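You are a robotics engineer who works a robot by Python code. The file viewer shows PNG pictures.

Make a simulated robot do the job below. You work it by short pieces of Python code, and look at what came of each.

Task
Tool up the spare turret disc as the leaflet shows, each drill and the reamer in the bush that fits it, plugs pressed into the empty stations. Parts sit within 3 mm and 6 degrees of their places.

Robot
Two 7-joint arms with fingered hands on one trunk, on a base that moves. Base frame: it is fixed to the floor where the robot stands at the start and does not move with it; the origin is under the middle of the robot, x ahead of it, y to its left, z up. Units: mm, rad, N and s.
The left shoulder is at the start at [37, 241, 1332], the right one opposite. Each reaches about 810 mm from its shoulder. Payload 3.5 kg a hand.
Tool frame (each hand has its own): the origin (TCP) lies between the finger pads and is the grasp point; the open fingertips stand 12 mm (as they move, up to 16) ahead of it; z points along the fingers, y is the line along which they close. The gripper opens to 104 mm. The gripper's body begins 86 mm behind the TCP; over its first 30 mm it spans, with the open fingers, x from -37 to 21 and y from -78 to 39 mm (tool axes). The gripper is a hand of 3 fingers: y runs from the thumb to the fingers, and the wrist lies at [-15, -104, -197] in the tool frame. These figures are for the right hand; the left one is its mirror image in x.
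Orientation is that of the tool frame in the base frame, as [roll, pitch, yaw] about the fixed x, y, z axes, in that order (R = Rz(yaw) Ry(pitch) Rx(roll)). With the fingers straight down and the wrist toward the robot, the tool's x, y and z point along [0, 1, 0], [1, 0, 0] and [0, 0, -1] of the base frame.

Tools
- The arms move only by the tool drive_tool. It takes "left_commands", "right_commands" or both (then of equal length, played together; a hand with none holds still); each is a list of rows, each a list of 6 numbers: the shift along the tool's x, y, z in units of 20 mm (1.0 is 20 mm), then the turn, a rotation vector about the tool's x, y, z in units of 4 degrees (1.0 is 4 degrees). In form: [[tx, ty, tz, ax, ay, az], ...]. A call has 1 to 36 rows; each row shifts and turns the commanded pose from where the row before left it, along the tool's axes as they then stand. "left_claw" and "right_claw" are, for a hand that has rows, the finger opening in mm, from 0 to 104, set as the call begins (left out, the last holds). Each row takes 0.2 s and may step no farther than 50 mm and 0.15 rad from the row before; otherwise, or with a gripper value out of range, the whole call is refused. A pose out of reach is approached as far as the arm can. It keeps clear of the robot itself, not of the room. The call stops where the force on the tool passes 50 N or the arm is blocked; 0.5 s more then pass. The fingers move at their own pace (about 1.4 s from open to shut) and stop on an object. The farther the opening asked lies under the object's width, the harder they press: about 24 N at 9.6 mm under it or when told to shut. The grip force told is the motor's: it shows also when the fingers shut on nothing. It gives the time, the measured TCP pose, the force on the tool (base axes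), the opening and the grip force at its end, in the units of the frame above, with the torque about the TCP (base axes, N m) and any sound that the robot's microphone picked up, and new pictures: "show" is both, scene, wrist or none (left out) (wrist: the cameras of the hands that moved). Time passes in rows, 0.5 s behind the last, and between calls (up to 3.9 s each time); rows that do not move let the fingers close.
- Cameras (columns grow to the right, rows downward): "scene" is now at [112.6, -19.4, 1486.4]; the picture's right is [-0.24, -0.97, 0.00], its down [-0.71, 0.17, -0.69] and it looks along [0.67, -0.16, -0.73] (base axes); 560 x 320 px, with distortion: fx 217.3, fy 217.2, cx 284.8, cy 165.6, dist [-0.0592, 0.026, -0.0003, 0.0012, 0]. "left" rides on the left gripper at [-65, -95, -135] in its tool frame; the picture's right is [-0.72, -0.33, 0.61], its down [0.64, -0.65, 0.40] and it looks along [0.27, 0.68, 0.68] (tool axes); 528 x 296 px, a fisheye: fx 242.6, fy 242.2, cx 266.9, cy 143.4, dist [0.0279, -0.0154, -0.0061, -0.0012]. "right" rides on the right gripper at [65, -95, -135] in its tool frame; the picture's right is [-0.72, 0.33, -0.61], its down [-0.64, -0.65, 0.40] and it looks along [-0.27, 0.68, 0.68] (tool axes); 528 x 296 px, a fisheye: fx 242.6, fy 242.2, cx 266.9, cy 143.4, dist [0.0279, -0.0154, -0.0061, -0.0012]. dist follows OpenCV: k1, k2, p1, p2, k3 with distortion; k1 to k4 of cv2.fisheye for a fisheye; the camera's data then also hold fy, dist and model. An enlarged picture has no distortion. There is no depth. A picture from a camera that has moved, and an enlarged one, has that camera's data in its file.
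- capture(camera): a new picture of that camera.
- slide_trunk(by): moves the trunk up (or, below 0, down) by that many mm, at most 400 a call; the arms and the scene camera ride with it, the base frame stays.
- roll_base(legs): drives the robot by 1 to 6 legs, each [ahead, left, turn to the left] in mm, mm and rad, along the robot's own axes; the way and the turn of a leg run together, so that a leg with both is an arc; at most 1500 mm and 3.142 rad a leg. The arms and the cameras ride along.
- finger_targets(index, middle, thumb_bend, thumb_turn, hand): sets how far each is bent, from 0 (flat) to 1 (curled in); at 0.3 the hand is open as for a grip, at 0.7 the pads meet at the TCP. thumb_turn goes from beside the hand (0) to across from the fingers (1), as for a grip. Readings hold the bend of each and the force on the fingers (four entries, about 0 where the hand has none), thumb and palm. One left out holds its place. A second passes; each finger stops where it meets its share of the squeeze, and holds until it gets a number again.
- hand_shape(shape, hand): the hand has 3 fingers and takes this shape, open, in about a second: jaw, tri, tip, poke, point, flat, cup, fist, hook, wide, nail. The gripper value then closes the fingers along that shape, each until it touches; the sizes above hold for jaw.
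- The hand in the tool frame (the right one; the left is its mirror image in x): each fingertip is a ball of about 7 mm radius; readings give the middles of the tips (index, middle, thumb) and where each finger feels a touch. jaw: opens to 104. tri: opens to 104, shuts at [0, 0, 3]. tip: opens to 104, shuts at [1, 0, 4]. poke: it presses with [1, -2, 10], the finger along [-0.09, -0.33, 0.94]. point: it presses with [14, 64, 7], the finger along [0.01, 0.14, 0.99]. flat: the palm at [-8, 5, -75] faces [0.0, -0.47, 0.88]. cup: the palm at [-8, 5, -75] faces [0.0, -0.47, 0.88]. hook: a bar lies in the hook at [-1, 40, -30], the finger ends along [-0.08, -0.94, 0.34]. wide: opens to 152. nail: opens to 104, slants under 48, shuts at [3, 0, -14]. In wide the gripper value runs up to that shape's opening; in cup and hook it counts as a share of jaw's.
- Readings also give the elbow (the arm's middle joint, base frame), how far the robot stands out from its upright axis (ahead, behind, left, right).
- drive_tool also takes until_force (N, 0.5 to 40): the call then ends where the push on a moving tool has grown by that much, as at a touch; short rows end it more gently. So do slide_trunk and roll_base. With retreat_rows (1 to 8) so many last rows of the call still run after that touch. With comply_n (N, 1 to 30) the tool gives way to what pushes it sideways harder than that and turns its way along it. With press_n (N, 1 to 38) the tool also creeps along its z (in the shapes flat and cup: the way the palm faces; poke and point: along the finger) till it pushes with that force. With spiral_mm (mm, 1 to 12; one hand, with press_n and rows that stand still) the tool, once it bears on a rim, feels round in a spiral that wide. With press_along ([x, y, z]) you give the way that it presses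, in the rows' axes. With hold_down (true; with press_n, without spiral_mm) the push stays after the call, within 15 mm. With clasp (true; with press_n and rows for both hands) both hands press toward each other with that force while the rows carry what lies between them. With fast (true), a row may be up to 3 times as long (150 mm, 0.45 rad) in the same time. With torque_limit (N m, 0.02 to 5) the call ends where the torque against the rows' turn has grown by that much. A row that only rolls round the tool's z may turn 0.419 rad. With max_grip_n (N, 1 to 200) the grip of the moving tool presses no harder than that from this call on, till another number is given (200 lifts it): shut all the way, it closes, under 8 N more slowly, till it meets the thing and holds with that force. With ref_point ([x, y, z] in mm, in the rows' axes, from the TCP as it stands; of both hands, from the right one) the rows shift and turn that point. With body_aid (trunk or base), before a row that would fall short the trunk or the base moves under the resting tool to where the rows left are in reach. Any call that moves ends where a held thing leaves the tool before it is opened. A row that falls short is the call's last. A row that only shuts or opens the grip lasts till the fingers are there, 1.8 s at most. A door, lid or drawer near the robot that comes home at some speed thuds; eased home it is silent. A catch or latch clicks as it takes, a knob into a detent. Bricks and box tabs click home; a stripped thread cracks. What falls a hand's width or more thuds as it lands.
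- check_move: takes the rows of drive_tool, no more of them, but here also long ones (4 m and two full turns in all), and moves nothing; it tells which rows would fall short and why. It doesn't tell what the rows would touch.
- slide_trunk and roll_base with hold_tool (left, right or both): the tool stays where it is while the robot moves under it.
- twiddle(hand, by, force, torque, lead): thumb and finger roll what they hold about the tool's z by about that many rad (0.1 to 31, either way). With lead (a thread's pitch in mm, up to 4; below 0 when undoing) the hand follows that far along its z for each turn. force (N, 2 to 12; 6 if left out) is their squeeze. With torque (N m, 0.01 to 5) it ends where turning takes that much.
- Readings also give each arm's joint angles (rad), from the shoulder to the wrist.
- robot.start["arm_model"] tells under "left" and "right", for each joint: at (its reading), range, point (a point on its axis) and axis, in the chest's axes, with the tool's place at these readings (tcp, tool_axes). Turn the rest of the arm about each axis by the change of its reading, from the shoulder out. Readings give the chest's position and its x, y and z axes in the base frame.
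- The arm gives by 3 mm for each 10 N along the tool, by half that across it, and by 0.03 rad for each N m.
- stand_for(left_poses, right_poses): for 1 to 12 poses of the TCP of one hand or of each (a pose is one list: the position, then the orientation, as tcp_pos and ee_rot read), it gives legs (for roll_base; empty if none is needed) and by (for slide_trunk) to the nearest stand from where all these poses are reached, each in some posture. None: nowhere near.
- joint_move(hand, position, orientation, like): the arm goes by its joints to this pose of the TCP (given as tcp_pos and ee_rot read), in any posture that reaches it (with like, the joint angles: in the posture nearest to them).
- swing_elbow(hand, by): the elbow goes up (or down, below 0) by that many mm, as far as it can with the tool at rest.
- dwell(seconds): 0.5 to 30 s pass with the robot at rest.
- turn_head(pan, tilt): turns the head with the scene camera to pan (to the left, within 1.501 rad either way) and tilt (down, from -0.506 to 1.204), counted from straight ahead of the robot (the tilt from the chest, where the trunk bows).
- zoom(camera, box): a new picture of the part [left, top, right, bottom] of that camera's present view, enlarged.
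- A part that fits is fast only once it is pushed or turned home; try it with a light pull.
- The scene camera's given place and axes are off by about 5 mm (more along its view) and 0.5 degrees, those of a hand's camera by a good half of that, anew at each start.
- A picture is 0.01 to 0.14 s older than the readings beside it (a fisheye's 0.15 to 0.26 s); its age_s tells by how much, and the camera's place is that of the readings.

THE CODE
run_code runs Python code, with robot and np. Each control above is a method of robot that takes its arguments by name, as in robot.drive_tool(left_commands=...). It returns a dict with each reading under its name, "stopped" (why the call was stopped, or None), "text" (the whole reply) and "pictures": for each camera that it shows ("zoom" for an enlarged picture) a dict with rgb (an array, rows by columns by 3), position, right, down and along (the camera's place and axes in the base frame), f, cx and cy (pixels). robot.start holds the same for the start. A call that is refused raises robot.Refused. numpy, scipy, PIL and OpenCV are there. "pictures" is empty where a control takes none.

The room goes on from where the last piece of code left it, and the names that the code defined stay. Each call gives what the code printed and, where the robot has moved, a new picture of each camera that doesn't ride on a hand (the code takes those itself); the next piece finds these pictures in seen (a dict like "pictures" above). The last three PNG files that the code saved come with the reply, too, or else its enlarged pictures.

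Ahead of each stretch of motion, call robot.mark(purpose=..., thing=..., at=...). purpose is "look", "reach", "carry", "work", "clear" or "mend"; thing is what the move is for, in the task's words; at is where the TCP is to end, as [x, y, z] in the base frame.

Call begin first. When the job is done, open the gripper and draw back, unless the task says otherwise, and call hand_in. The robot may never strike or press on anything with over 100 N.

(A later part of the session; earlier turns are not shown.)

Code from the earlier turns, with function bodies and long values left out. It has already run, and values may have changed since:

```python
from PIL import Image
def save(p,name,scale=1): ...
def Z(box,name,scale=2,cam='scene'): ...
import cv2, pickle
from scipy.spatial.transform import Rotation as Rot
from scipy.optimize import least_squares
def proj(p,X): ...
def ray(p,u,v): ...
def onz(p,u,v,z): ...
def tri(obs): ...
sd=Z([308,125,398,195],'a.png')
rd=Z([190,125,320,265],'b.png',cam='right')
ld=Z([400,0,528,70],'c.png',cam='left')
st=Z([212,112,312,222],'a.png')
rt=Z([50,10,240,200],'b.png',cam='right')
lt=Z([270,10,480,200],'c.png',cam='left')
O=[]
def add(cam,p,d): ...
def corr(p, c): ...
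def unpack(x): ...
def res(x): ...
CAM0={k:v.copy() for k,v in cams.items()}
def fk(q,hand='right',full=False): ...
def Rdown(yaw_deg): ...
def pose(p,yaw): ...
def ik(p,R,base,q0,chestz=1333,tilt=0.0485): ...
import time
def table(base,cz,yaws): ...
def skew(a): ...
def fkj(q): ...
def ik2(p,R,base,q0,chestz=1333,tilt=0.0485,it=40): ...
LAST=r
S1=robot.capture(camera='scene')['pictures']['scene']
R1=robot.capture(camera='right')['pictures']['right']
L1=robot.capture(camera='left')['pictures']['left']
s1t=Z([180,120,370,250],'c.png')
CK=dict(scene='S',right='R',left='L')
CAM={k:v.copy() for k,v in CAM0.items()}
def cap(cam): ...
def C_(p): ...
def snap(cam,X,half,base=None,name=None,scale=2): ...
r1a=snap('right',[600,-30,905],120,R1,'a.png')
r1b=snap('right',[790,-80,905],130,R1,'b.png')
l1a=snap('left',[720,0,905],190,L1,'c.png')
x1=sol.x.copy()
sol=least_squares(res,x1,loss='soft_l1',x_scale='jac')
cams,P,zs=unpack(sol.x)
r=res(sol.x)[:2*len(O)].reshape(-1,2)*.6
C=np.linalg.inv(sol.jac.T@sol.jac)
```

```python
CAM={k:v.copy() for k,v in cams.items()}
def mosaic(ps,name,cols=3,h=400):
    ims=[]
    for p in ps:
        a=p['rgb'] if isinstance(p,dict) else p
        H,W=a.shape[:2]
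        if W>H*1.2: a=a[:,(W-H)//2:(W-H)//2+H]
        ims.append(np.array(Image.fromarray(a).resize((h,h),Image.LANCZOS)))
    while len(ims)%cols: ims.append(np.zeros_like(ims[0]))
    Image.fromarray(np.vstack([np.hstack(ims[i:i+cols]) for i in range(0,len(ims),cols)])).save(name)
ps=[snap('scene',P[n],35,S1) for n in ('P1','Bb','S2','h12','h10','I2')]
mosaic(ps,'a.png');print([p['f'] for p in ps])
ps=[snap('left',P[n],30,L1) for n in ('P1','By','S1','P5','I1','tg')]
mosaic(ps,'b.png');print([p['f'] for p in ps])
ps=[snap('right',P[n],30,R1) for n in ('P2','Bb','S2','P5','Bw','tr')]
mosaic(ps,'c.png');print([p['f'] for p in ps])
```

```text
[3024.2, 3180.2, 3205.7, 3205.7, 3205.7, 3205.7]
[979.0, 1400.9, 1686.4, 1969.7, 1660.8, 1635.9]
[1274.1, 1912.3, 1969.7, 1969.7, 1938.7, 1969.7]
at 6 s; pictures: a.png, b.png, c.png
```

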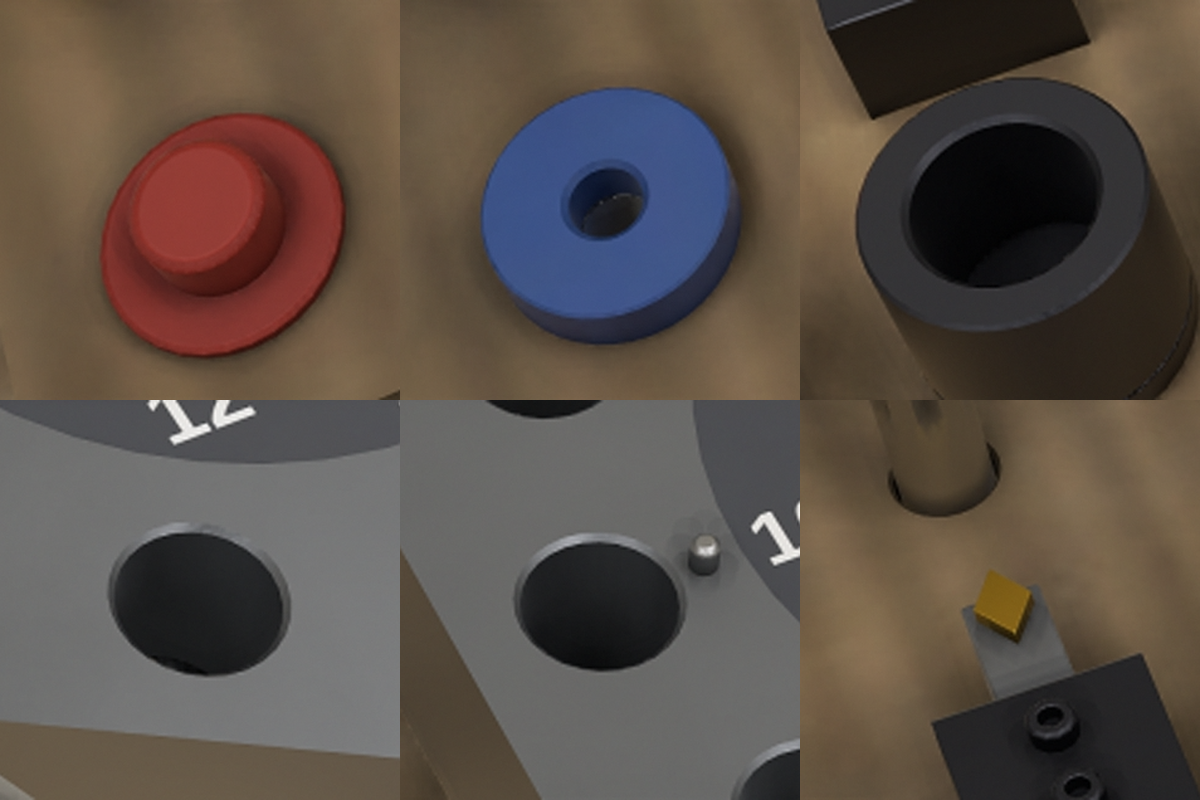

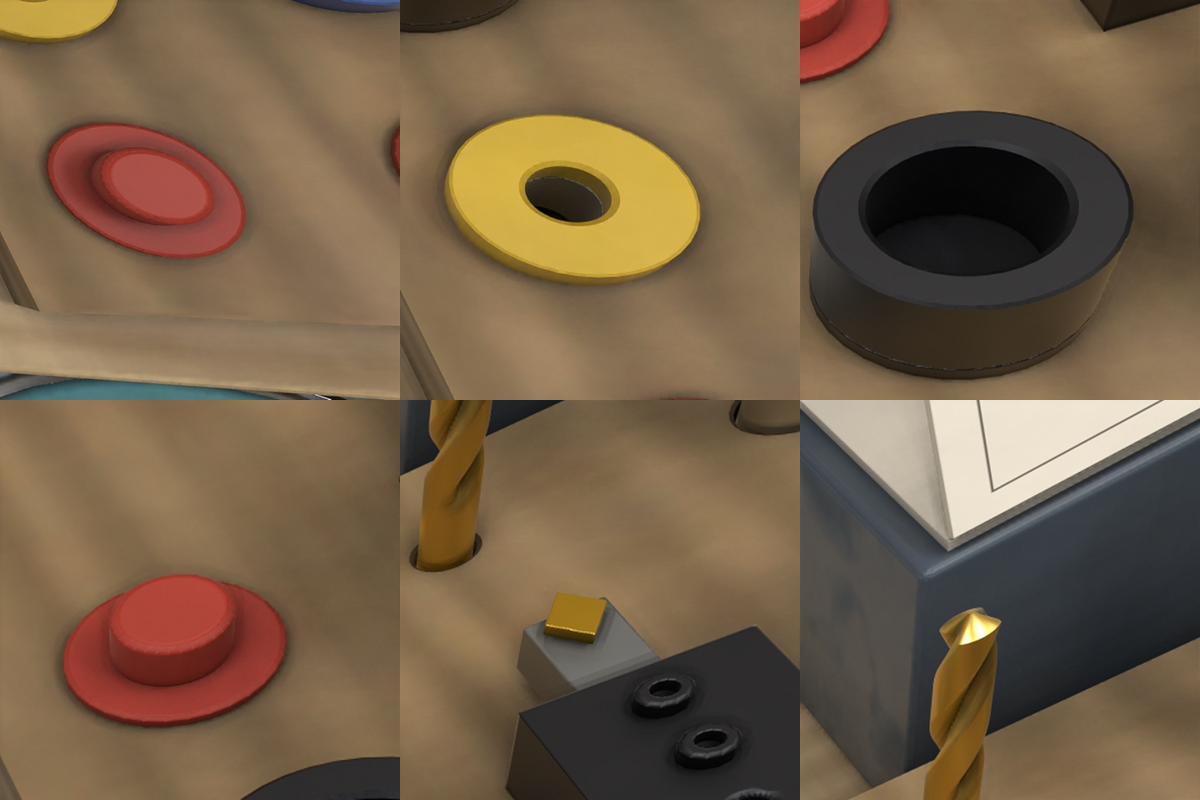

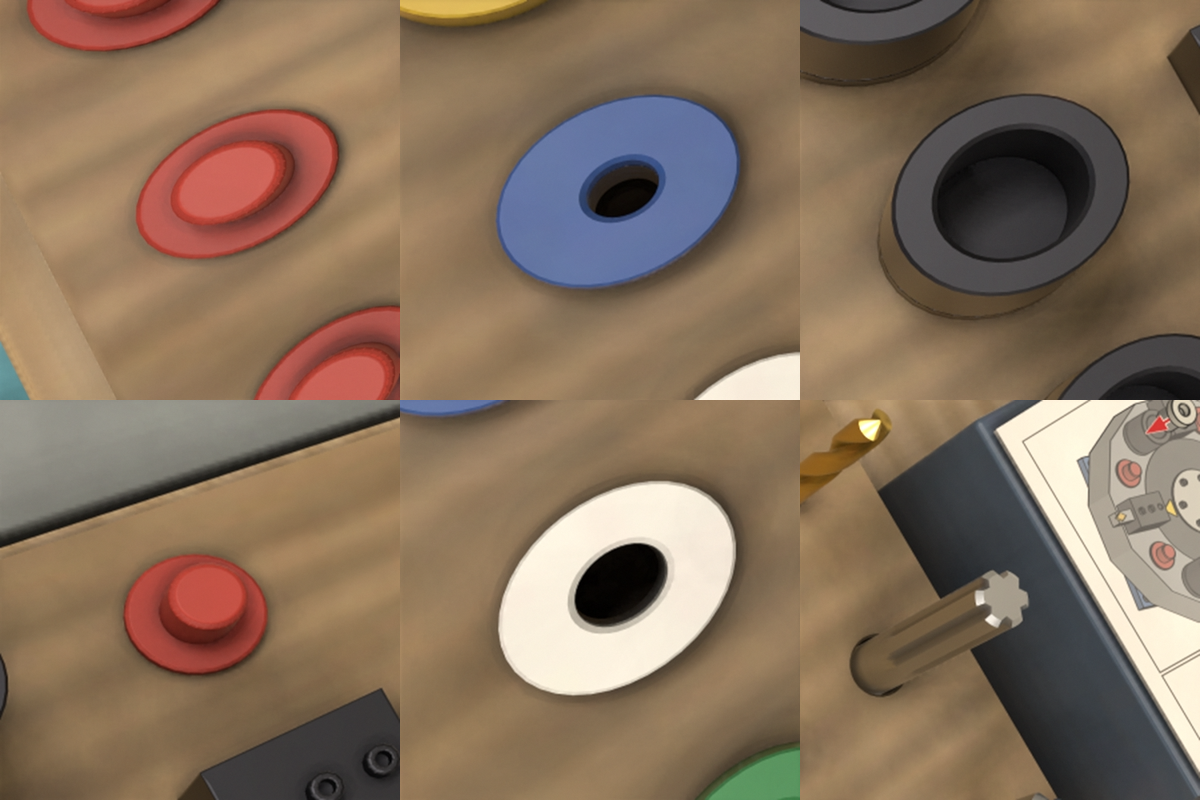

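```python
from scipy.ndimage import map_coordinates, gaussian_filter
from scipy.sparse import lil_matrix
W=dict(dx=639.46,dy=-424.52,zD=923.54,RD=119.5,a0=np.radians(173.66),rh=15.,rring=80.,zT=884.5,rP=18.,hP=2.5,rB=20.,hB=14.,rS=23.,hS=47.,rSi=15.)
for n in P:
    if n[0] in 'PBS': W[n+'x'],W[n+'y']=P[n][:2]
for c_ in 'SRL':
    for i in range(6): W['%s_%d'%(c_,i)]=CAM[c_][i]
    W[c_+'_f']=0.
def hole(i,W_=None):
    w=W_ or W;a=w['a0']+(i-1)*np.pi/6;return np.array([w['dx']+w['RD']*np.cos(a),w['dy']+w['RD']*np.sin(a),w['zD']])
def camc(p,w=None):
    w=w or W;c_=p['cam'];q=corr(p,np.array([w['%s_%d'%(c_,i)] for i in range(6)]))
    s=p.get('stop')
    if s is not None and s+'_0' in w: q=corr(q,np.array([w['%s_%d'%(s,i)] for i in range(6)]))
    q['f']=p['f']*(1+w[c_+'_f'])
    if 'fy' in q: q['fy']=p['fy']*(1+w[c_+'_f'])
    return q
def circ(c,r,z,ph): return np.c_[c[0]+r*np.cos(ph),c[1]+r*np.sin(ph),z+0*ph]
def curve(name,ph,cp,w):
    if name[0]=='h':
        c=hole(int(name[1:]),w);v=cp-circ(c,w['rh'],c[2],ph);vis=(-np.cos(ph)*v[:,0]-np.sin(ph)*v[:,1]+v[:,2])>0
        return circ(c,w['rh']+np.where(vis,0,1.),c[2]-np.where(vis,1.,0),ph)
    if name=='ring': return circ([w['dx'],w['dy']],w['rring'],w['zD'],ph)
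    c=np.array([w[name[:2]+'x'],w[name[:2]+'y']]);k=name[0]
    near=(np.cos(ph)*(cp[0]-c[0])+np.sin(ph)*(cp[1]-c[1]))>w['r'+k]
    if name.endswith('i'):
        z=w['zT']+w['hS'];v=cp-circ(c,w['rSi'],z,ph);vis=(-np.cos(ph)*v[:,0]-np.sin(ph)*v[:,1]+v[:,2])>0
        return circ(c,w['rSi']+np.where(vis,0,1.),z-np.where(vis,1.,0),ph)
    if k=='S': return circ(c,w['rS'],w['zT']+w['hS'],ph)
    return circ(c,w['r'+k],w['zT']+np.where(near,0,w['h'+k]),ph)
def chan(rgb,name):
    a=rgb.astype(float);R,G,B=a[...,0],a[...,1],a[...,2];s=R+G+B+30
    if name[0]=='P': return (R-G)/s*300
    if name[:2]=='By': return (R+G-2*B)/s*200
    if name[:2]=='Bb': return (B-R)/s*200
    if name[:2]=='Bg': return (G-R)/s*300
    if name[:2]=='Bw': return B*0.6
    if name[0]=='S' and not name.endswith('i'): return (B-R)*1.5
    if name.endswith('i'): return -60*np.log(s)
    return -s/3
def edges(p,q,X,Xn,cen,ch,wmm,thr=4):
    # X model points, Xn slightly advanced points, cen a point inside; ch is high inside
    u=proj(q,X);t=proj(q,Xn)-u;n=np.c_[t[:,1],-t[:,0]];n/=np.linalg.norm(n,axis=1)[:,None]+1e-12
    n*=np.sign(((u-proj(q,cen))*n).sum(1))[:,None]
    dv=np.cross(X-q['position'],Xn-X);dv=np.cross(dv,X-q['position']);dv=np.cross(X-q['position'],dv);dv/=np.linalg.norm(dv,axis=1)[:,None]
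    sc=np.abs(((proj(q,X+0.1*dv)-u)*n).sum(1))*10
    s=np.linspace(-wmm,wmm,61);xs=u[:,0,None]+n[:,0,None]*s*sc[:,None];ys=u[:,1,None]+n[:,1,None]*s*sc[:,None]
    H,W_=ch.shape;ok=(xs.min(1)>1)&(xs.max(1)<W_-2)&(ys.min(1)>1)&(ys.max(1)<H-2)
    pr=map_coordinates(gaussian_filter(ch,1.0),[ys,xs],order=3,mode='nearest');g=-np.gradient(pr,axis=1)/((s[1]-s[0])*sc[:,None])
    k=g.argmax(1);gm=g.max(1);ok&=(k>1)&(k<59)&(gm>thr*0.5)
    wt=np.clip(g-0.6*gm[:,None],0,None)*(np.abs(s[None]-s[k][:,None])*sc[:,None]<3);d=(wt*s).sum(1)/(wt.sum(1)+1e-9)
    return u+n*(d*sc)[:,None],n,sc,ok,d
def measure(p,name,wmm=2.5,N=36):
    q=camc(p);ph=np.linspace(0,2*np.pi,N,endpoint=False);cp=q['position']
    X=curve(name,ph,cp,W);cen=X.mean(0);Xn=X+0.05*np.c_[-np.sin(ph),np.cos(ph),0*ph]
    if ((X-cp)@q['along']).min()<20: return None
    ob,n,sc,ok,d=edges(p,q,X,Xn,cen,chan(p['rgb'],name),wmm)
    if name[0]=='S' and not name.endswith('i'): ok&=(np.cos(ph)*(cp[0]-cen[0])+np.sin(ph)*(cp[1]-cen[1]))<0
    if ok.sum()<8: return None
    return dict(p=p,name=name,ph=ph[ok],ob=ob[ok],n=n[ok],sc=sc[ok],d=d[ok])
def oresid(o,w,q=None):
    q=q or camc(o['p'],w);return ((proj(q,curve(o['name'],o['ph'],q['position'],w))-o['ob'])*o['n']).sum(1)/o['sc']
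PRI={}
for c_,s in (('S',[3,3,5,.006,.006,.006]),('R',[1.8,1.8,2.5,.004,.004,.004]),('L',[1.8,1.8,2.5,.004,.004,.004])):
    for i in range(6): PRI['%s_%d'%(c_,i)]=(0,s[i])
    PRI[c_+'_f']=(0,.002)
def newstop(s,sig=(.3,.001)):
    for i in range(6):
        W.setdefault('%s_%d'%(s,i),0.);PRI['%s_%d'%(s,i)]=(0,sig[0] if i<3 else sig[1])
def deps(o):
    n=o['name'];p=o['p'];d=['%s_%d'%(p['cam'],i) for i in range(6)]+[p['cam']+'_f']+['%s_%d'%(p['stop'],i) for i in range(6)]
    if n[0]=='h': return d+['dx','dy','zD','RD','a0','rh']
    if n=='ring': return d+['dx','dy','zD','rring']
    return d+[n[:2]+'x',n[:2]+'y','zT','h'+n[0],'rSi' if n.endswith('i') else 'r'+n[0]]
def bundle(OBS,iters=4,only=None,sig=0.35):
    keys=sorted({k for o in OBS for k in deps(o)}) if only is None else only;ix={k:i for i,k in enumerate(keys)};n=len(keys)
    for it in range(iters):
        H=np.zeros((n,n));g=np.zeros(n);cache={}
        for o in OBS:
            p=o['p'];dk=[k for k in deps(o) if k in ix]
            if not dk: continue
            if id(p) not in cache: cache[id(p)]={None:camc(p,W)}
            cq=cache[id(p)];r0=oresid(o,W,cq[None]);J=[]
            for k in dk:
                e=1e-5 if (k[-2:] in('_3','_4','_5','_f') or k=='a0') else 1e-3
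                w2=dict(W);w2[k]+=e
                if '_' in k:
                    if k not in cq: cq[k]=camc(p,w2)
                    J.append((oresid(o,w2,cq[k])-r0)/e)
                else: J.append((oresid(o,w2,cq[None])-r0)/e)
            J=np.array(J).T;s=np.maximum(sig,0.5/o['sc']);c=max(0.25,np.median(np.abs(r0))*1.5);wt=1/(1+(r0/c)**2)/s**2
            ii=[ix[k] for k in dk];H[np.ix_(ii,ii)]+=J.T@(J*wt[:,None]);g[ii]+=J.T@(wt*r0)
        for k in keys:
            m,s=PRI.get(k,(W[k],10.));H[ix[k],ix[k]]+=1/s**2;g[ix[k]]+=(W[k]-m)/s**2
        dx=-np.linalg.solve(H,g)
        for k in keys: W[k]+=dx[ix[k]]
    return dict(zip(keys,np.sqrt(np.diag(np.linalg.inv(H)))))
for p,c_,s in ((sd,'S','s0'),(st,'S','s0'),(rd,'R','r0'),(rt,'R','r0'),(ld,'L','l0'),(lt,'L','l0'),(s1t,'S','s1'),(r1a,'R','r1'),(r1b,'R','r1'),(l1a,'L','l1')):
    p['cam']=c_;p['stop']=s;newstop(s)
PL=['P1','P2','P3','P4','P5'];BU=['By','Bb','Bw','Bg'];SL=['S1','S2','S3','S4'];SI=[s+'i' for s in SL];HO=lambda *a:['h%d'%i for i in a]
TODO=[(sd,HO(1,2,3,4,7,8,9,10,11,12)+['ring']),(st,PL+BU+SL+SI),(rd,HO(7,8,9,10,11,12)+['ring']),(rt,PL+BU+SL+SI),(ld,HO(5,7,8,9,10,11,12)+['ring']),(lt,PL[:4]+BU+SL+SI),(r1a,HO(1,2,9,10,11,12)+['ring'])]
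def snapS(cam,X,half,base,stop):
    p=snap(cam,X,half,base);p['stop']=stop;return p
for n in ['P1','P2','P5']+BU+SL: TODO.append((snapS('scene',P[n],50,S1,'s1'),[n]+([n+'i'] if n[0]=='S' else [])))
TODO.append((snapS('scene',[W['dx'],W['dy'],W['zD']],140,S1,'s1'),HO(1,4,5,6,7,8,9,10,11,12)+['ring']))
for n in ['P1','P2','P3','P5']+BU+SL: TODO.append((snapS('right',P[n],40,R1,'r1'),[n]+([n+'i'] if n[0]=='S' else [])))
for n in ['P1','P5','By','Bb','S1','S2']: TODO.append((snapS('left',P[n],40,L1,'l1'),[n]+([n+'i'] if n[0]=='S' else [])))
def remeasure(wmm): return [o for p,ns in TODO for n in ns for o in [measure(p,n,wmm)] if o]
t0=time.time()
for wmm in (4,2.5,1.5):
    OBS=remeasure(wmm);SD=bundle(OBS,3);print(wmm,len(OBS),np.median(np.abs(np.concatenate([oresid(o,W) for o in OBS]))),time.time()-t0)
def report():
    print({k:(round(W[k],2),round(float(SD.get(k,0)),2)) for k in W if '_' not in k}.__repr__().replace('np.float64',''))
    for s in sorted({k.split('_')[0] for k in W if '_' in k}): print(s,np.array([W['%s_%d'%(s,i)] for i in range(3)]),np.degrees([W['%s_%d'%(s,i)] for i in range(3,6)]),W.get(s+'_f',''))
report()
```

```text
4 131 0.17994375835509024 6.723955392837524
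2.5 131 0.16949896960573402 13.936190843582153
1.5 129 0.15126241342545277 21.39761519432068
{'dx': ((638.68), 1.35), 'dy': ((-424.5), 1.34), 'zD': ((925.49), 1.44), 'RD': ((119.37), 0.22), 'a0': ((3.03), 0.0), 'rh': ((15.22), 0.03), 'rring': ((76.77), 0.26), 'zT': ((890.89), 1.46), 'rP': ((19.82), 0.04), 'hP': ((1.98), 0.15), 'rB': ((20.8), 0.05), 'hB': ((11.57), 0.15), 'rS': ((24.72), 0.06), 'hS': ((44.1), 0.15), 'rSi': ((16.04), 0.04), 'Bbx': ((593.59), 1.06), 'Bby': ((-28.48), 0.94), 'Bgx': ((577.89), 1.11), 'Bgy': ((-170.69), 1.02), 'Bwx': ((585.73), 1.08), 'Bwy': ((-99.64), 0.97), 'Byx': ((601.53), 1.05), 'Byy': ((42.58), 0.93), 'P1x': ((534.28), 0.98), 'P1y': ((49.95), 0.88), 'P2x': ((526.37), 0.99), 'P2y': ((-21.09), 0.9), 'P3x': ((518.53), 1.01), 'P3y': ((-92.18), 0.93), 'P4x': ((510.57), 1.05), 'P4y': ((-163.2), 0.98), 'P5x': ((761.4), 1.27), 'P5y': ((24.88), 1.07), 'S1x': ((676.26), 1.13), 'S1y': ((34.22), 0.98), 'S2x': ((668.4), 1.14), 'S2y': ((-36.84), 1.0), 'S3x': ((660.59), 1.16), 'S3y': ((-107.85), 1.03), 'S4x': ((652.82), 1.19), 'S4y': ((-179.01), 1.07)}
L [ 1.18 -0.31  1.9 ] [-0.25  0.18  0.16] 0.00104770026875986
R [-0.65 -0.49 -2.09] [0.05 0.3  0.25] -0.0011360718390497585
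S [5.78 1.4  2.32] [ 0.17  0.4  -0.03] -0.0004556951455288691
l0 [-0.05  0.17  0.45] [-0.03 -0.08  0.05] 
l1 [ 0.08 -0.18 -0.42] [ 0.02  0.09 -0.04] 
r0 [ 0.26  0.36 -0.14] [0.   0.06 0.01] 
r1 [-0.28 -0.37  0.11] [-0.   -0.04  0.01] 
s0 [ 0.1  -0.04  0.3 ] [ 0.02  0.01 -0.04] 
s1 [-0.04  0.06 -0.29] [-0.01 -0.    0.04]
at 6 s; pictures: 079_zoom.png, 080_zoom.png, 081_zoom.png
```

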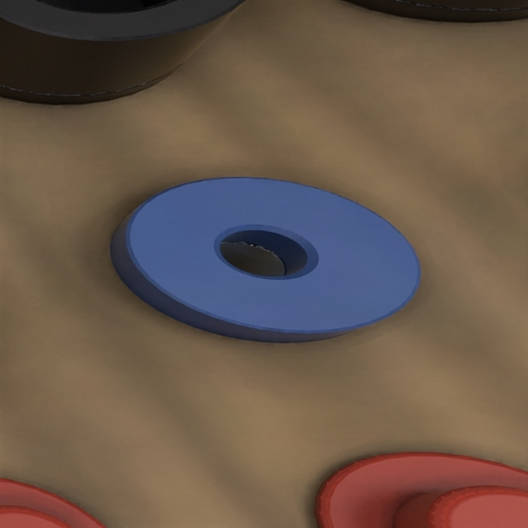

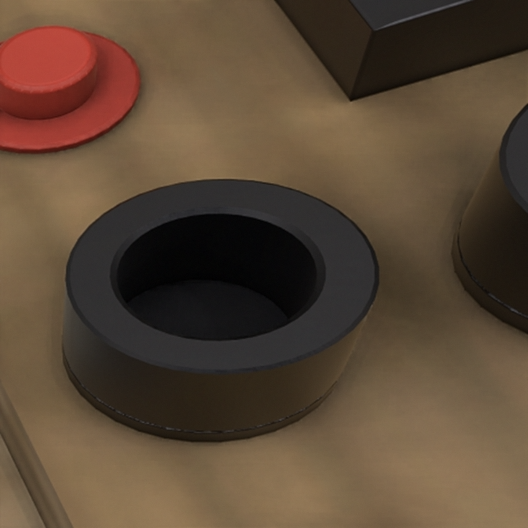

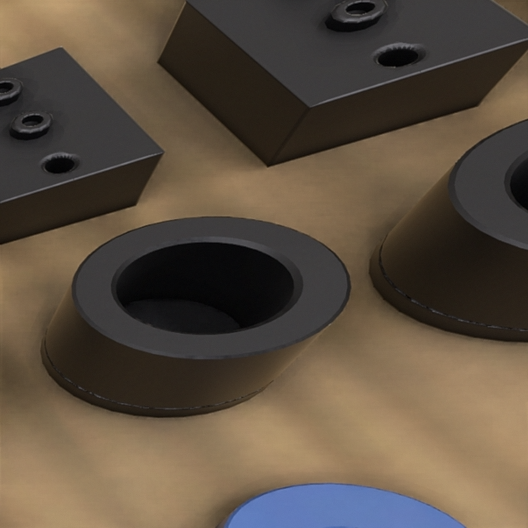

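```python
def cur(r=None):
    r=r or LAST;return np.array(r['right_tcp_pos'],float),Rot.from_euler('xyz',r['right_ee_rot']).as_matrix()
def yawof(R): return float(np.degrees(np.arctan2(R[1,1],R[0,1])))
def plan(wps,vmax=42,wmax=0.13,acc=14,blend=25,vend=None,start=None):
    # wps: list of (pos,yaw or R); rounded corners, eased ends
    p0,Ra=start or cur();ps=[p0]+[np.array(w[0],float) for w in wps]
    Rs=[Ra]+[Rdown(w[1]) if np.isscalar(w[1]) else w[1] for w in wps]
    rv=[Rot.from_matrix(Rs[i+1]@Rs[i].T).as_rotvec() for i in range(len(wps))]
    L=[max(np.linalg.norm(ps[i+1]-ps[i]),np.linalg.norm(rv[i])*vmax/wmax,1e-3) for i in range(len(wps))]
    cum=np.r_[0,np.cumsum(L)];T=cum[-1]
    def frac(s):
        f=[]
        for i in range(len(L)):
            def ramp(x,b): return 0 if x<=-b else (x if x>=b else (x+b)**2/(4*b))
            b0=min(blend,L[i]/2,L[i-1]/2) if i>0 else 1e-9;b1=min(blend,L[i]/2,L[i+1]/2) if i<len(L)-1 else 1e-9
            f.append((ramp(s-cum[i],b0)-ramp(s-cum[i+1],b1))/L[i])
        return f
    ss=[];s=0;v=0;ae=vend or acc
    while s<T-1e-6:
        rem=T-s;v=min(vmax,v+acc,(-ae+np.sqrt(ae*ae+8*ae*rem))/2 if rem>ae*0.6 else rem);v=min(max(v,1e-3),rem)
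        if rem-v<0.3: v=rem
        s+=v;ss.append(s)
    rows=[];pp,Rp=p0,Ra
    for s in ss:
        f=frac(s);p=p0+sum(fi*(ps[i+1]-ps[i]) for i,fi in enumerate(f));R=Ra
        for i,fi in enumerate(f): R=Rot.from_rotvec(rv[i]*fi).as_matrix()@R
        rows.append([float(x) for x in np.r_[Rp.T@(p-pp)/20,np.degrees(Rot.from_matrix(Rp.T@R).as_rotvec())/4]]);pp,Rp=p,R
    return rows
def brief(r):
    p,R=cur(r);print('t',r['t'],'stop:',r['stopped'],'| tcp',p,'yaw %.2f'%yawof(R),'tilt',np.degrees(R[:2,2]),'F',r['right_ft_force'],'T',r['right_wrist_torque'],'gap',r['right_finger_gap'],'grip',r['right_grip_force'],'\n   ff',r['right_finger forces'],'tips',r['right_fingertips'],'q',r['right_joint angles'],'chest',r['chest position'][2])
    known=('t:','left_','right_','trunk travel','robot x','stands out','chest ','head pan')
    for l in r['text'].split('\n'):
        if not l.startswith(known): print('   >>',l)
def drive(rows,claw=None,**kw):
    global LAST
    if claw is not None: kw['right_claw']=claw
    LAST=robot.drive_tool(right_commands=rows,**kw);brief(LAST);return LAST
def go(wps,claw=None,pk={},check=True,**kw):
    rows=plan(wps,**pk);print(len(rows),'rows')
    if check:
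        c=robot.check_move(right_commands=rows)
        if not okc(c): print('CHECK:',c['text']);raise RuntimeError('not reachable')
    return drive(rows,claw,**kw)
def xy(n): return np.array([W[n+'x'],W[n+'y']])
def gp(c,z,yaw,off=(-2.5,0.5)):
    # TCP position so that tool point off lies over c
    return np.r_[np.array(c[:2])-(Rdown(yaw)@np.r_[off,0])[:2],z]
tgt=gp(xy('P1'),945,10)
rows=plan([(tgt+[0,0,90],10),(tgt,10)],blend=45)
c=robot.check_move(right_commands=rows);print(len(rows),c)
```

```text
12 {'stopped': None, 'text': 'every row is in reach\nright fingertips at the last pose, as now bent (base frame): [[588.0, 68.0, 943.0], [592.0, 51.0, 942.0], [474.0, 42.0, 944.0]]', 'every row is in reach': '', 'right fingertips at the last pose, as now bent (base frame)': [[588.0, 68.0, 943.0], [592.0, 51.0, 942.0], [474.0, 42.0, 944.0]], 'pictures': {}}
at 6 s; pictures: scene
```

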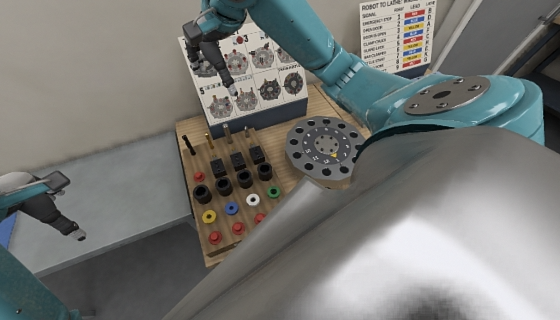

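```python
def okc(c): return c['text'].startswith('every row is in reach')
robot.mark(purpose='reach',thing='plug',at=[float(v) for v in gp(xy('P1'),897,10)])
r=drive(rows,claw=40);print(tgt)
NS=[1]
def newview():
    NS[0]+=1;s='r%d'%NS[0];newstop(s);return cap('right'),s
R2,sr=newview();save(R2,'a.png',2)
L2=cap('left');S2=cap('scene')
p=snapS('left',tgt+[0,0,0],90,L2,'l1');save(p,'b.png',2)
p=snapS('scene',tgt+[0,0,0],100,S2,'s1');save(p,'c.png',2)
print(L2['position'],L1['position'],S2['position'],S1['position'])
```

```text
t 8.4 stop: None | tcp [531.7  51.6 945.9] yaw 10.21 tilt [0.02 0.06] F [-0.5, -0.6, -0.5] T [0.01, -0.01, -0.01] gap 40.2 grip 0.0 
   ff [0.1, 0.0, 0.0, 0.1, 0.1, 0.0] tips [[6.2, 27.1, 3.6], [-10.8, 26.9, 4.2], [-0.4, -27.8, 2.2]] q [0.494, 0.4, -1.358, 1.965, -0.103, -1.628, 1.496] chest 1398.0
   >> right joints allow a turn about the tool's z of: [0.698, -1.571]
[533.36  52.32 945.  ]
[ 525.7  141.6 1309.3] [ 525.8  141.6 1309.2] [ 280.7  -29.2 1538.7] [ 280.8  -29.2 1539. ]
at 8 s; pictures: scene, a.png, b.png, c.png
```

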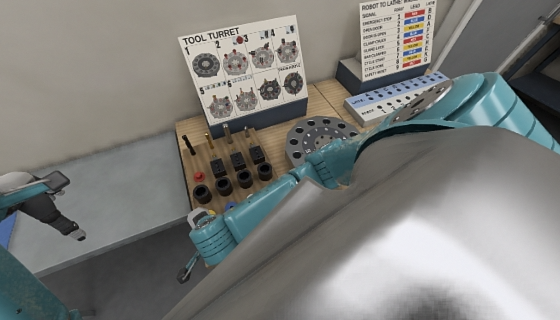

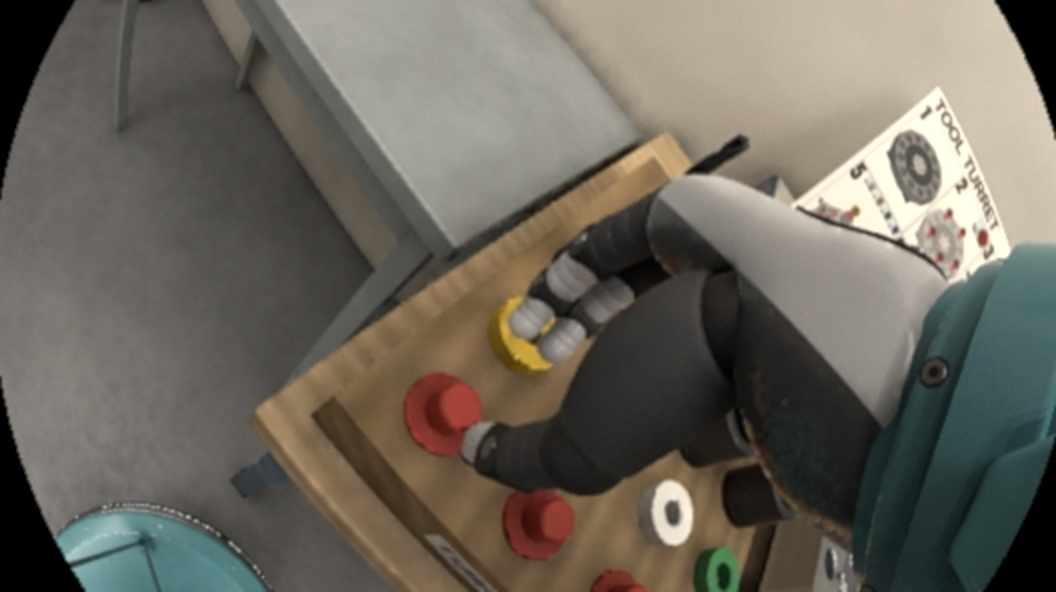

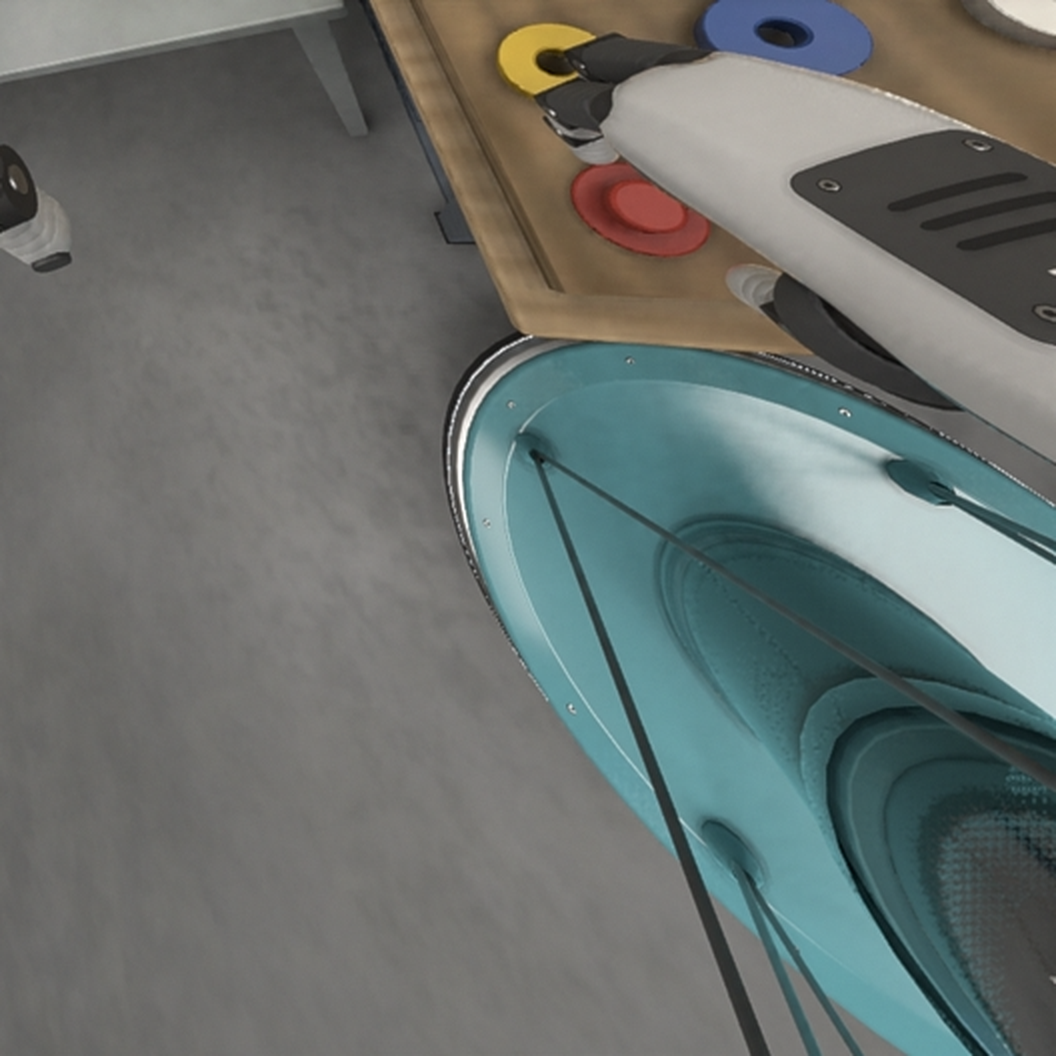

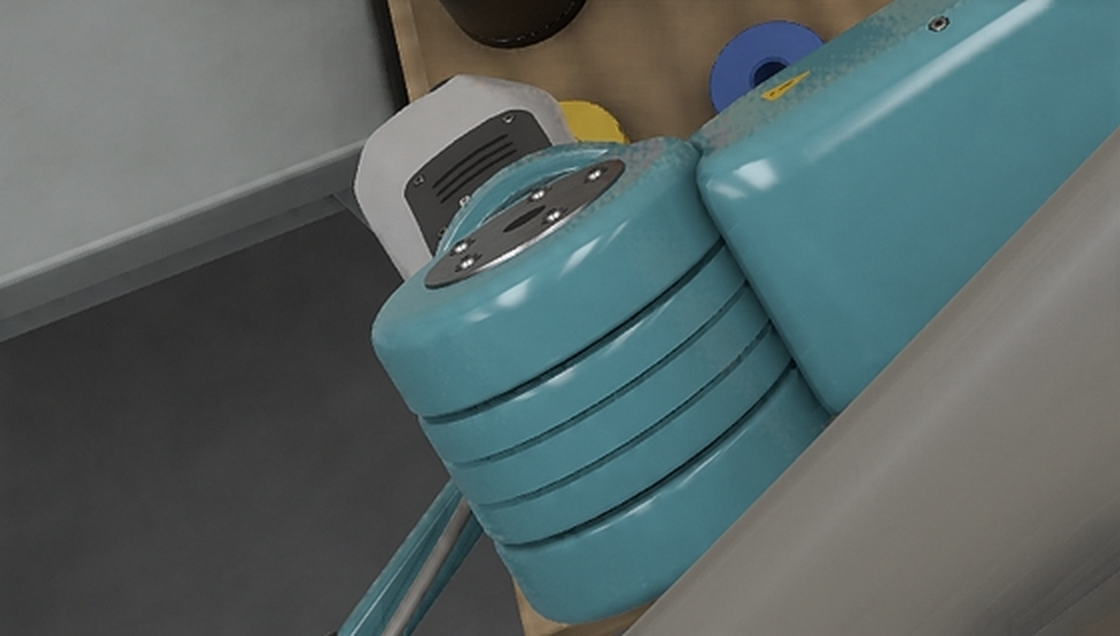

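```python
def overlay(p,curves,scale=2,pts=()):
    q=camc(p);im=cv2.resize(p['rgb'],None,fx=scale,fy=scale,interpolation=cv2.INTER_CUBIC).copy()
    for X in curves:
        for u in proj(q,X): cv2.circle(im,(int(round((u[0]+.5)*scale-.5)),int(round((u[1]+.5)*scale-.5))),1,(0,255,0),-1)
    for u in pts: cv2.circle(im,(int(round((u[0]+.5)*scale-.5)),int(round((u[1]+.5)*scale-.5))),1,(255,0,255),-1)
    return im
PH=np.linspace(0,2*np.pi,48,endpoint=False)
def fcen(n):
    if n[0]=='h': return hole(int(n[1:]))
    if n=='ring': return np.array([W['dx'],W['dy'],W['zD']])
    return np.r_[xy(n[:2]),W['zT']+W['h'+n[0]]*(1 if n[0]=='S' else .5)]
def addview(names,base,stop,cam='right',half=35,w=(3,1.5),show='v.png'):
    global OBS,SD
    new=[(snapS(cam,fcen(n),half if n!='ring' else 90,base,stop),[n]) for n in names]
    for wmm in w:
        no=[o for p,ns in new for n in ns for o in [measure(p,n,wmm)] if o]
        SD=bundle(OBS+no,2)
    OBS=OBS+no;TODO.extend(new)
    print({o['name']:(len(o['ph']),round(float(np.median(np.abs(oresid(o,W)))),2)) for o in no})
    if show: mosaic([overlay(o['p'],[curve(o['name'],PH,camc(o['p'])['position'],W)],pts=o['ob']) for o in no],show,cols=min(3,len(no)),h=420)
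    return new
pp,Rr=cur();print(Rr.T@(R2['position']-pp))
new=addview(['P1','P2','Bw','Bg','By'],R2,sr);report()
p=new[0][0];Image.fromarray(overlay(p,[circ(xy('P1'),11,W['zT']+17,PH),circ(xy('P1'),11,W['zT']+2,PH)])).save('a.png')
```

```text
[  63.12  -94.05 -133.09]
{'P1': (11, 0.85), 'P2': (12, 1.51), 'Bw': (17, 0.73), 'Bg': (11, 0.29), 'By': (11, 0.86)}
{'dx': ((639.13), 1.17), 'dy': ((-422.19), 1.1), 'zD': ((925.38), 1.35), 'RD': ((118.97), 0.14), 'a0': ((3.04), 0.0), 'rh': ((15.16), 0.02), 'rring': ((76.57), 0.23), 'zT': ((891.53), 1.35), 'rP': ((19.89), 0.03), 'hP': ((1.26), 0.15), 'rB': ((20.75), 0.04), 'hB': ((11.21), 0.14), 'rS': ((24.67), 0.04), 'hS': ((43.5), 0.13), 'rSi': ((15.99), 0.03), 'Bbx': ((592.43), 0.94), 'Bby': ((-27.17), 0.91), 'Bgx': ((577.32), 1.0), 'Bgy': ((-169.22), 0.94), 'Bwx': ((584.92), 0.97), 'Bwy': ((-98.41), 0.92), 'Byx': ((600.1), 0.93), 'Byy': ((43.73), 0.9), 'P1x': ((532.85), 0.9), 'P1y': ((50.9), 0.87), 'P2x': ((525.24), 0.91), 'P2y': ((-19.95), 0.88), 'P3x': ((517.78), 0.94), 'P3y': ((-91.14), 0.89), 'P4x': ((510.16), 0.97), 'P4y': ((-162.07), 0.91), 'P5x': ((759.51), 1.04), 'P5y': ((26.77), 1.01), 'S1x': ((674.87), 0.96), 'S1y': ((35.72), 0.94), 'S2x': ((667.27), 0.98), 'S2y': ((-35.29), 0.95), 'S3x': ((659.76), 1.0), 'S3y': ((-106.24), 0.96), 'S4x': ((652.26), 1.03), 'S4y': ((-177.29), 0.98)}
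L [ 1.1  -0.08  1.9 ] [-0.5  0.1  0.1] -0.0005883686291405296
R [ 0.58 -0.39  0.63] [ 0.11 -0.13  0.25] -0.0036820894009885873
S [6.68 1.3  1.9 ] [ 0.1   0.22 -0.2 ] 0.0012379108808461287
l0 [0.09 0.03 0.38] [-0.02 -0.07  0.  ] 
l1 [-0.06 -0.03 -0.36] [-0.01  0.08  0.  ] 
r0 [ 0.09  0.15 -0.73] [ 0.07  0.18 -0.12] 
r1 [-0.44 -0.67 -0.19] [ 0.01 -0.04 -0.  ] 
r2 [0.37 0.51 0.94] [-0.08 -0.15  0.14] 
s0 [ 0.16 -0.07  0.33] [ 0.03  0.01 -0.02] 
s1 [-0.1   0.08 -0.32] [-0.03 -0.    0.02]
at 8 s; pictures: v.png, a.png
```

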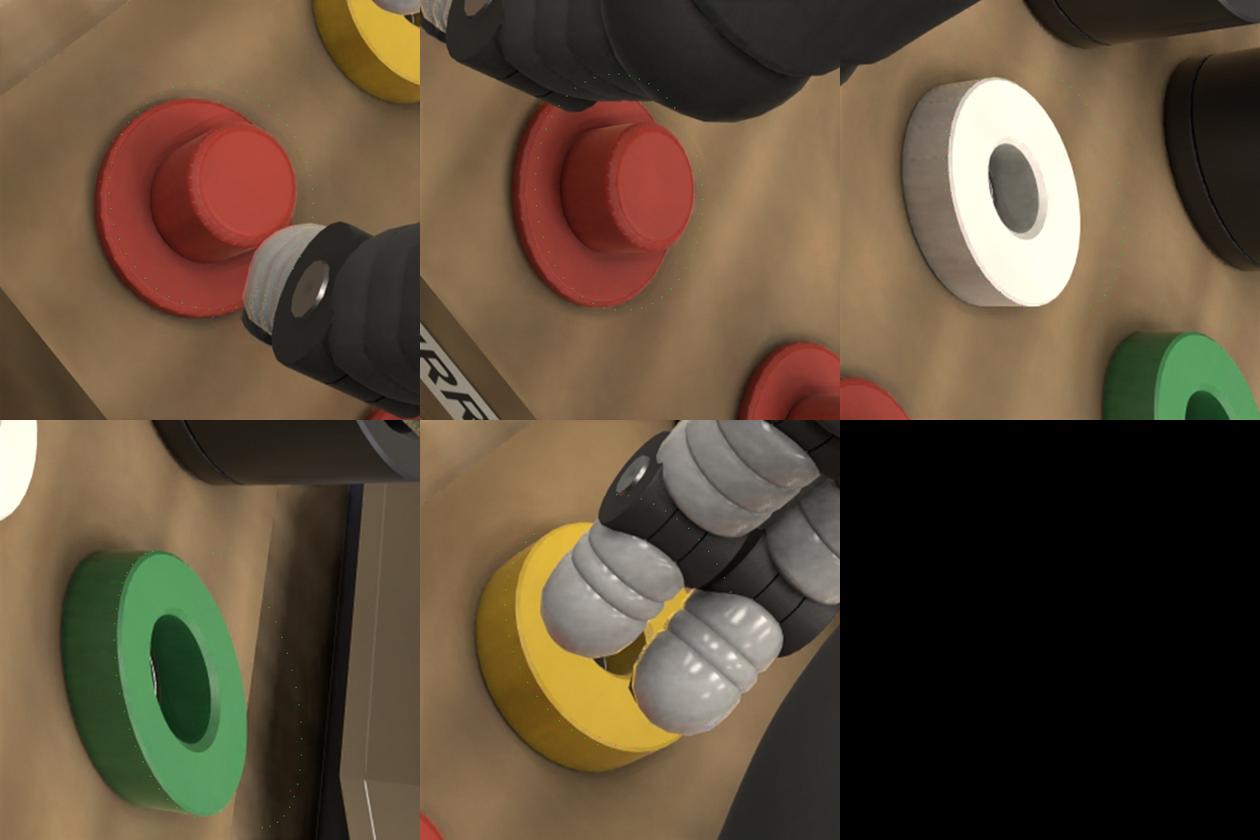

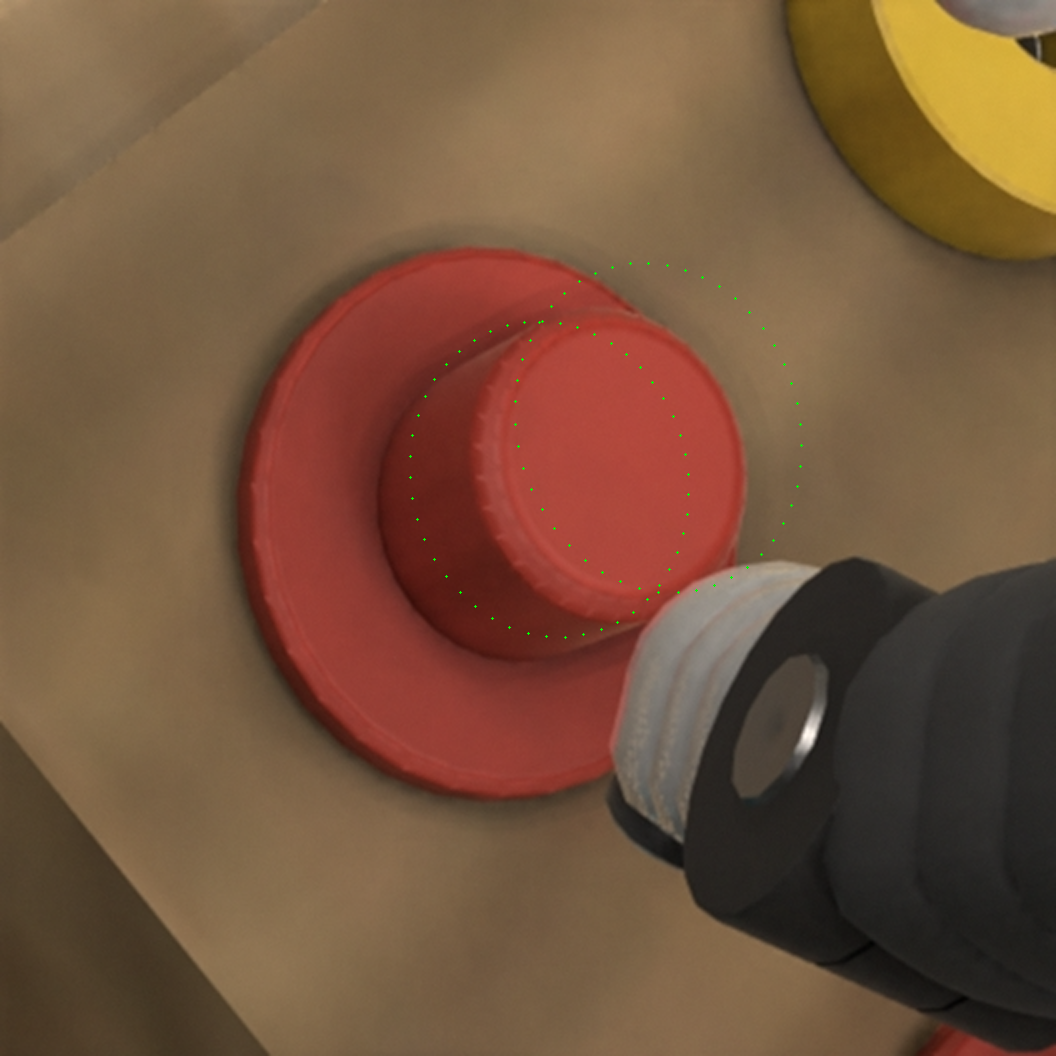

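```python
OBS=[o for o in OBS if o['p']['stop']!='r2'];TODO=[t for t in TODO if t[0]['stop']!='r2']
SD=bundle(OBS,3)
for i in range(6): W['r2_%d'%i]=0
def coarse(q,X,Xn,cen,ch,rng):
    u=proj(q,X);t=proj(q,Xn)-u;n=np.c_[t[:,1],-t[:,0]];n/=np.linalg.norm(n,axis=1)[:,None]+1e-12
    n*=np.sign(((u-proj(q,cen))*n).sum(1))[:,None]
    v=cen-q['position'];v/=np.linalg.norm(v);e1=np.cross(v,[0,0,1.]);e1/=np.linalg.norm(e1);e2=np.cross(v,e1)
    J=np.c_[(proj(q,cen+e1)-proj(q,cen))[0],(proj(q,cen+e2)-proj(q,cen))[0]];sc=np.sqrt(abs(np.linalg.det(J)))
    g=gaussian_filter(ch,max(1,0.5*sc));gy,gx=np.gradient(g)
    a,b=np.meshgrid(*[np.arange(-rng,rng+.01,0.33)]*2);ab=np.c_[a.ravel(),b.ravel()];sh=ab@J.T
    xs=u[None,:,0]+sh[:,0,None];ys=u[None,:,1]+sh[:,1,None]
    s=-(map_coordinates(gx,[ys,xs],order=1)*n[:,0]+map_coordinates(gy,[ys,xs],order=1)*n[:,1])
    k=(np.sign(s)*np.sqrt(np.abs(s))).sum(1).argmax();return ab[k,0]*e1+ab[k,1]*e2
def measure(p,name,wmm=2.5,N=36,rng=0):
    q=camc(p);ph=np.linspace(0,2*np.pi,N,endpoint=False);cp=q['position']
    X=curve(name,ph,cp,W);cen=X.mean(0);dX=0.05*np.c_[-np.sin(ph),np.cos(ph),0*ph];ch=chan(p['rgb'],name)
    if ((X-cp)@q['along']).min()<20: return None
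    m=np.ones(N,bool)
    if name[0]=='S' and not name.endswith('i'): m=(np.cos(ph)*(cp[0]-cen[0])+np.sin(ph)*(cp[1]-cen[1]))<0
    if name[0]=='P':  # drop flange points hidden by the knob
        c=xy(name);
        for z in np.linspace(3,17,8):
            t=(W['zT']+z-X[:,2])/(cp[2]-X[:,2]);Y=X+(cp-X)*t[:,None];m&=np.linalg.norm(Y[:,:2]-c,axis=1)>12.5
    if rng:
        s=coarse(q,X[m],(X+dX)[m],cen,ch,rng);X=X+s;cen=cen+s
    ob,n,sc,ok,d=edges(p,q,X,X+dX,cen,ch,wmm);ok&=m
    if ok.sum()<8: return None
    return dict(p=p,name=name,ph=ph[ok],ob=ob[ok],n=n[ok],sc=sc[ok],d=d[ok])
def addview(names,base,stop,cam='right',half=35,rng=9,show='v.png',pics=None):
    global OBS,SD
    new=pics or [(snapS(cam,fcen(n),half if n!='ring' else 90,base,stop),[n]) for n in names]
    for wmm,rg in ((1.5,rng),(1.2,0)):
        no=[o for p,ns in new for n in ns for o in [measure(p,n,wmm,rng=rg)] if o]
        SD=bundle(OBS+no,3 if rg else 2)
    OBS=OBS+no;TODO.extend(new)
    print({o['name']:(len(o['ph']),round(float(np.median(np.abs(oresid(o,W)))),2)) for o in no})
    if show: mosaic([overlay(o['p'],[curve(o['name'],PH,camc(o['p'])['position'],W)],pts=o['ob']) for o in no],show,cols=min(3,len(no)),h=420)
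    return new
new=addview(None,R2,sr,pics=new,rng=12)
OBS=remeasure(1.5);SD=bundle(OBS,3);report()
print({s:round(float(np.median(np.abs(np.concatenate([oresid(o,W) for o in OBS if o['p']['stop']==s])))),2) for s in {o['p']['stop'] for o in OBS}})
p=new[0][0];Image.fromarray(overlay(p,[circ(xy('P1'),11,W['zT']+17,PH),circ(xy('P1'),11,W['zT']+2,PH),curve('P1',PH,p['position'],W)])).save('a.png')
```

```text
{'P1': (23, 0.16), 'P2': (20, 0.09), 'Bw': (36, 0.07), 'Bg': (36, 0.12), 'By': (22, 0.32)}
{'dx': ((645.44), 1.18), 'dy': ((-430.13), 1.1), 'zD': ((920.87), 1.35), 'RD': ((120.9), 0.14), 'a0': ((3.03), 0.0), 'rh': ((15.43), 0.02), 'rring': ((77.68), 0.22), 'zT': ((885.51), 1.35), 'rP': ((20.01), 0.03), 'hP': ((2.1), 0.15), 'rB': ((21.02), 0.03), 'hB': ((11.9), 0.12), 'rS': ((25.02), 0.04), 'hS': ((44.73), 0.13), 'rSi': ((16.24), 0.03), 'Bbx': ((598.49), 0.95), 'Bby': ((-29.51), 0.91), 'Bgx': ((583.16), 1.0), 'Bgy': ((-173.38), 0.94), 'Bwx': ((590.8), 0.97), 'Bwy': ((-101.45), 0.92), 'Byx': ((606.21), 0.93), 'Byy': ((42.27), 0.91), 'P1x': ((538.27), 0.9), 'P1y': ((49.56), 0.87), 'P2x': ((530.52), 0.91), 'P2y': ((-22.22), 0.88), 'P3x': ((522.8), 0.94), 'P3y': ((-94.1), 0.89), 'P4x': ((515.02), 0.97), 'P4y': ((-165.97), 0.91), 'P5x': ((768.18), 1.04), 'P5y': ((24.97), 1.01), 'S1x': ((681.81), 0.96), 'S1y': ((34.18), 0.95), 'S2x': ((674.14), 0.98), 'S2y': ((-37.69), 0.95), 'S3x': ((666.51), 1.0), 'S3y': ((-109.51), 0.96), 'S4x': ((658.93), 1.03), 'S4y': ((-181.55), 0.98)}
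L [ 1.51 -1.55  4.09] [-0.29  0.1  -0.03] 0.0013995168869740723
R [ 2.08 -2.36 -0.73] [0.13 0.44 0.07] 3.711606470611178e-05
S [6.69 0.09 1.64] [ 0.23  0.36 -0.18] -0.0008631855110655999
l0 [0.26 0.28 0.42] [-0.06 -0.02  0.07] 
l1 [-0.22 -0.32 -0.36] [ 0.04  0.02 -0.07] 
r0 [0.18 1.26 0.15] [-0.12 -0.04 -0.03] 
r1 [-0.54  0.01  0.67] [ 0.03 -0.08 -0.03] 
r2 [ 0.42 -1.34 -0.83] [0.1  0.14 0.07] 
s0 [0.28 0.21 0.12] [-0.04  0.04 -0.04] 
s1 [-0.21 -0.21 -0.11] [ 0.04 -0.03  0.04] 
{'l1': 0.06, 'r2': 0.12, 'r0': 0.21, 'r1': 0.15, 's1': 0.12, 's0': 0.17, 'l0': 0.2}
at 8 s; pictures: v.png, a.png
```

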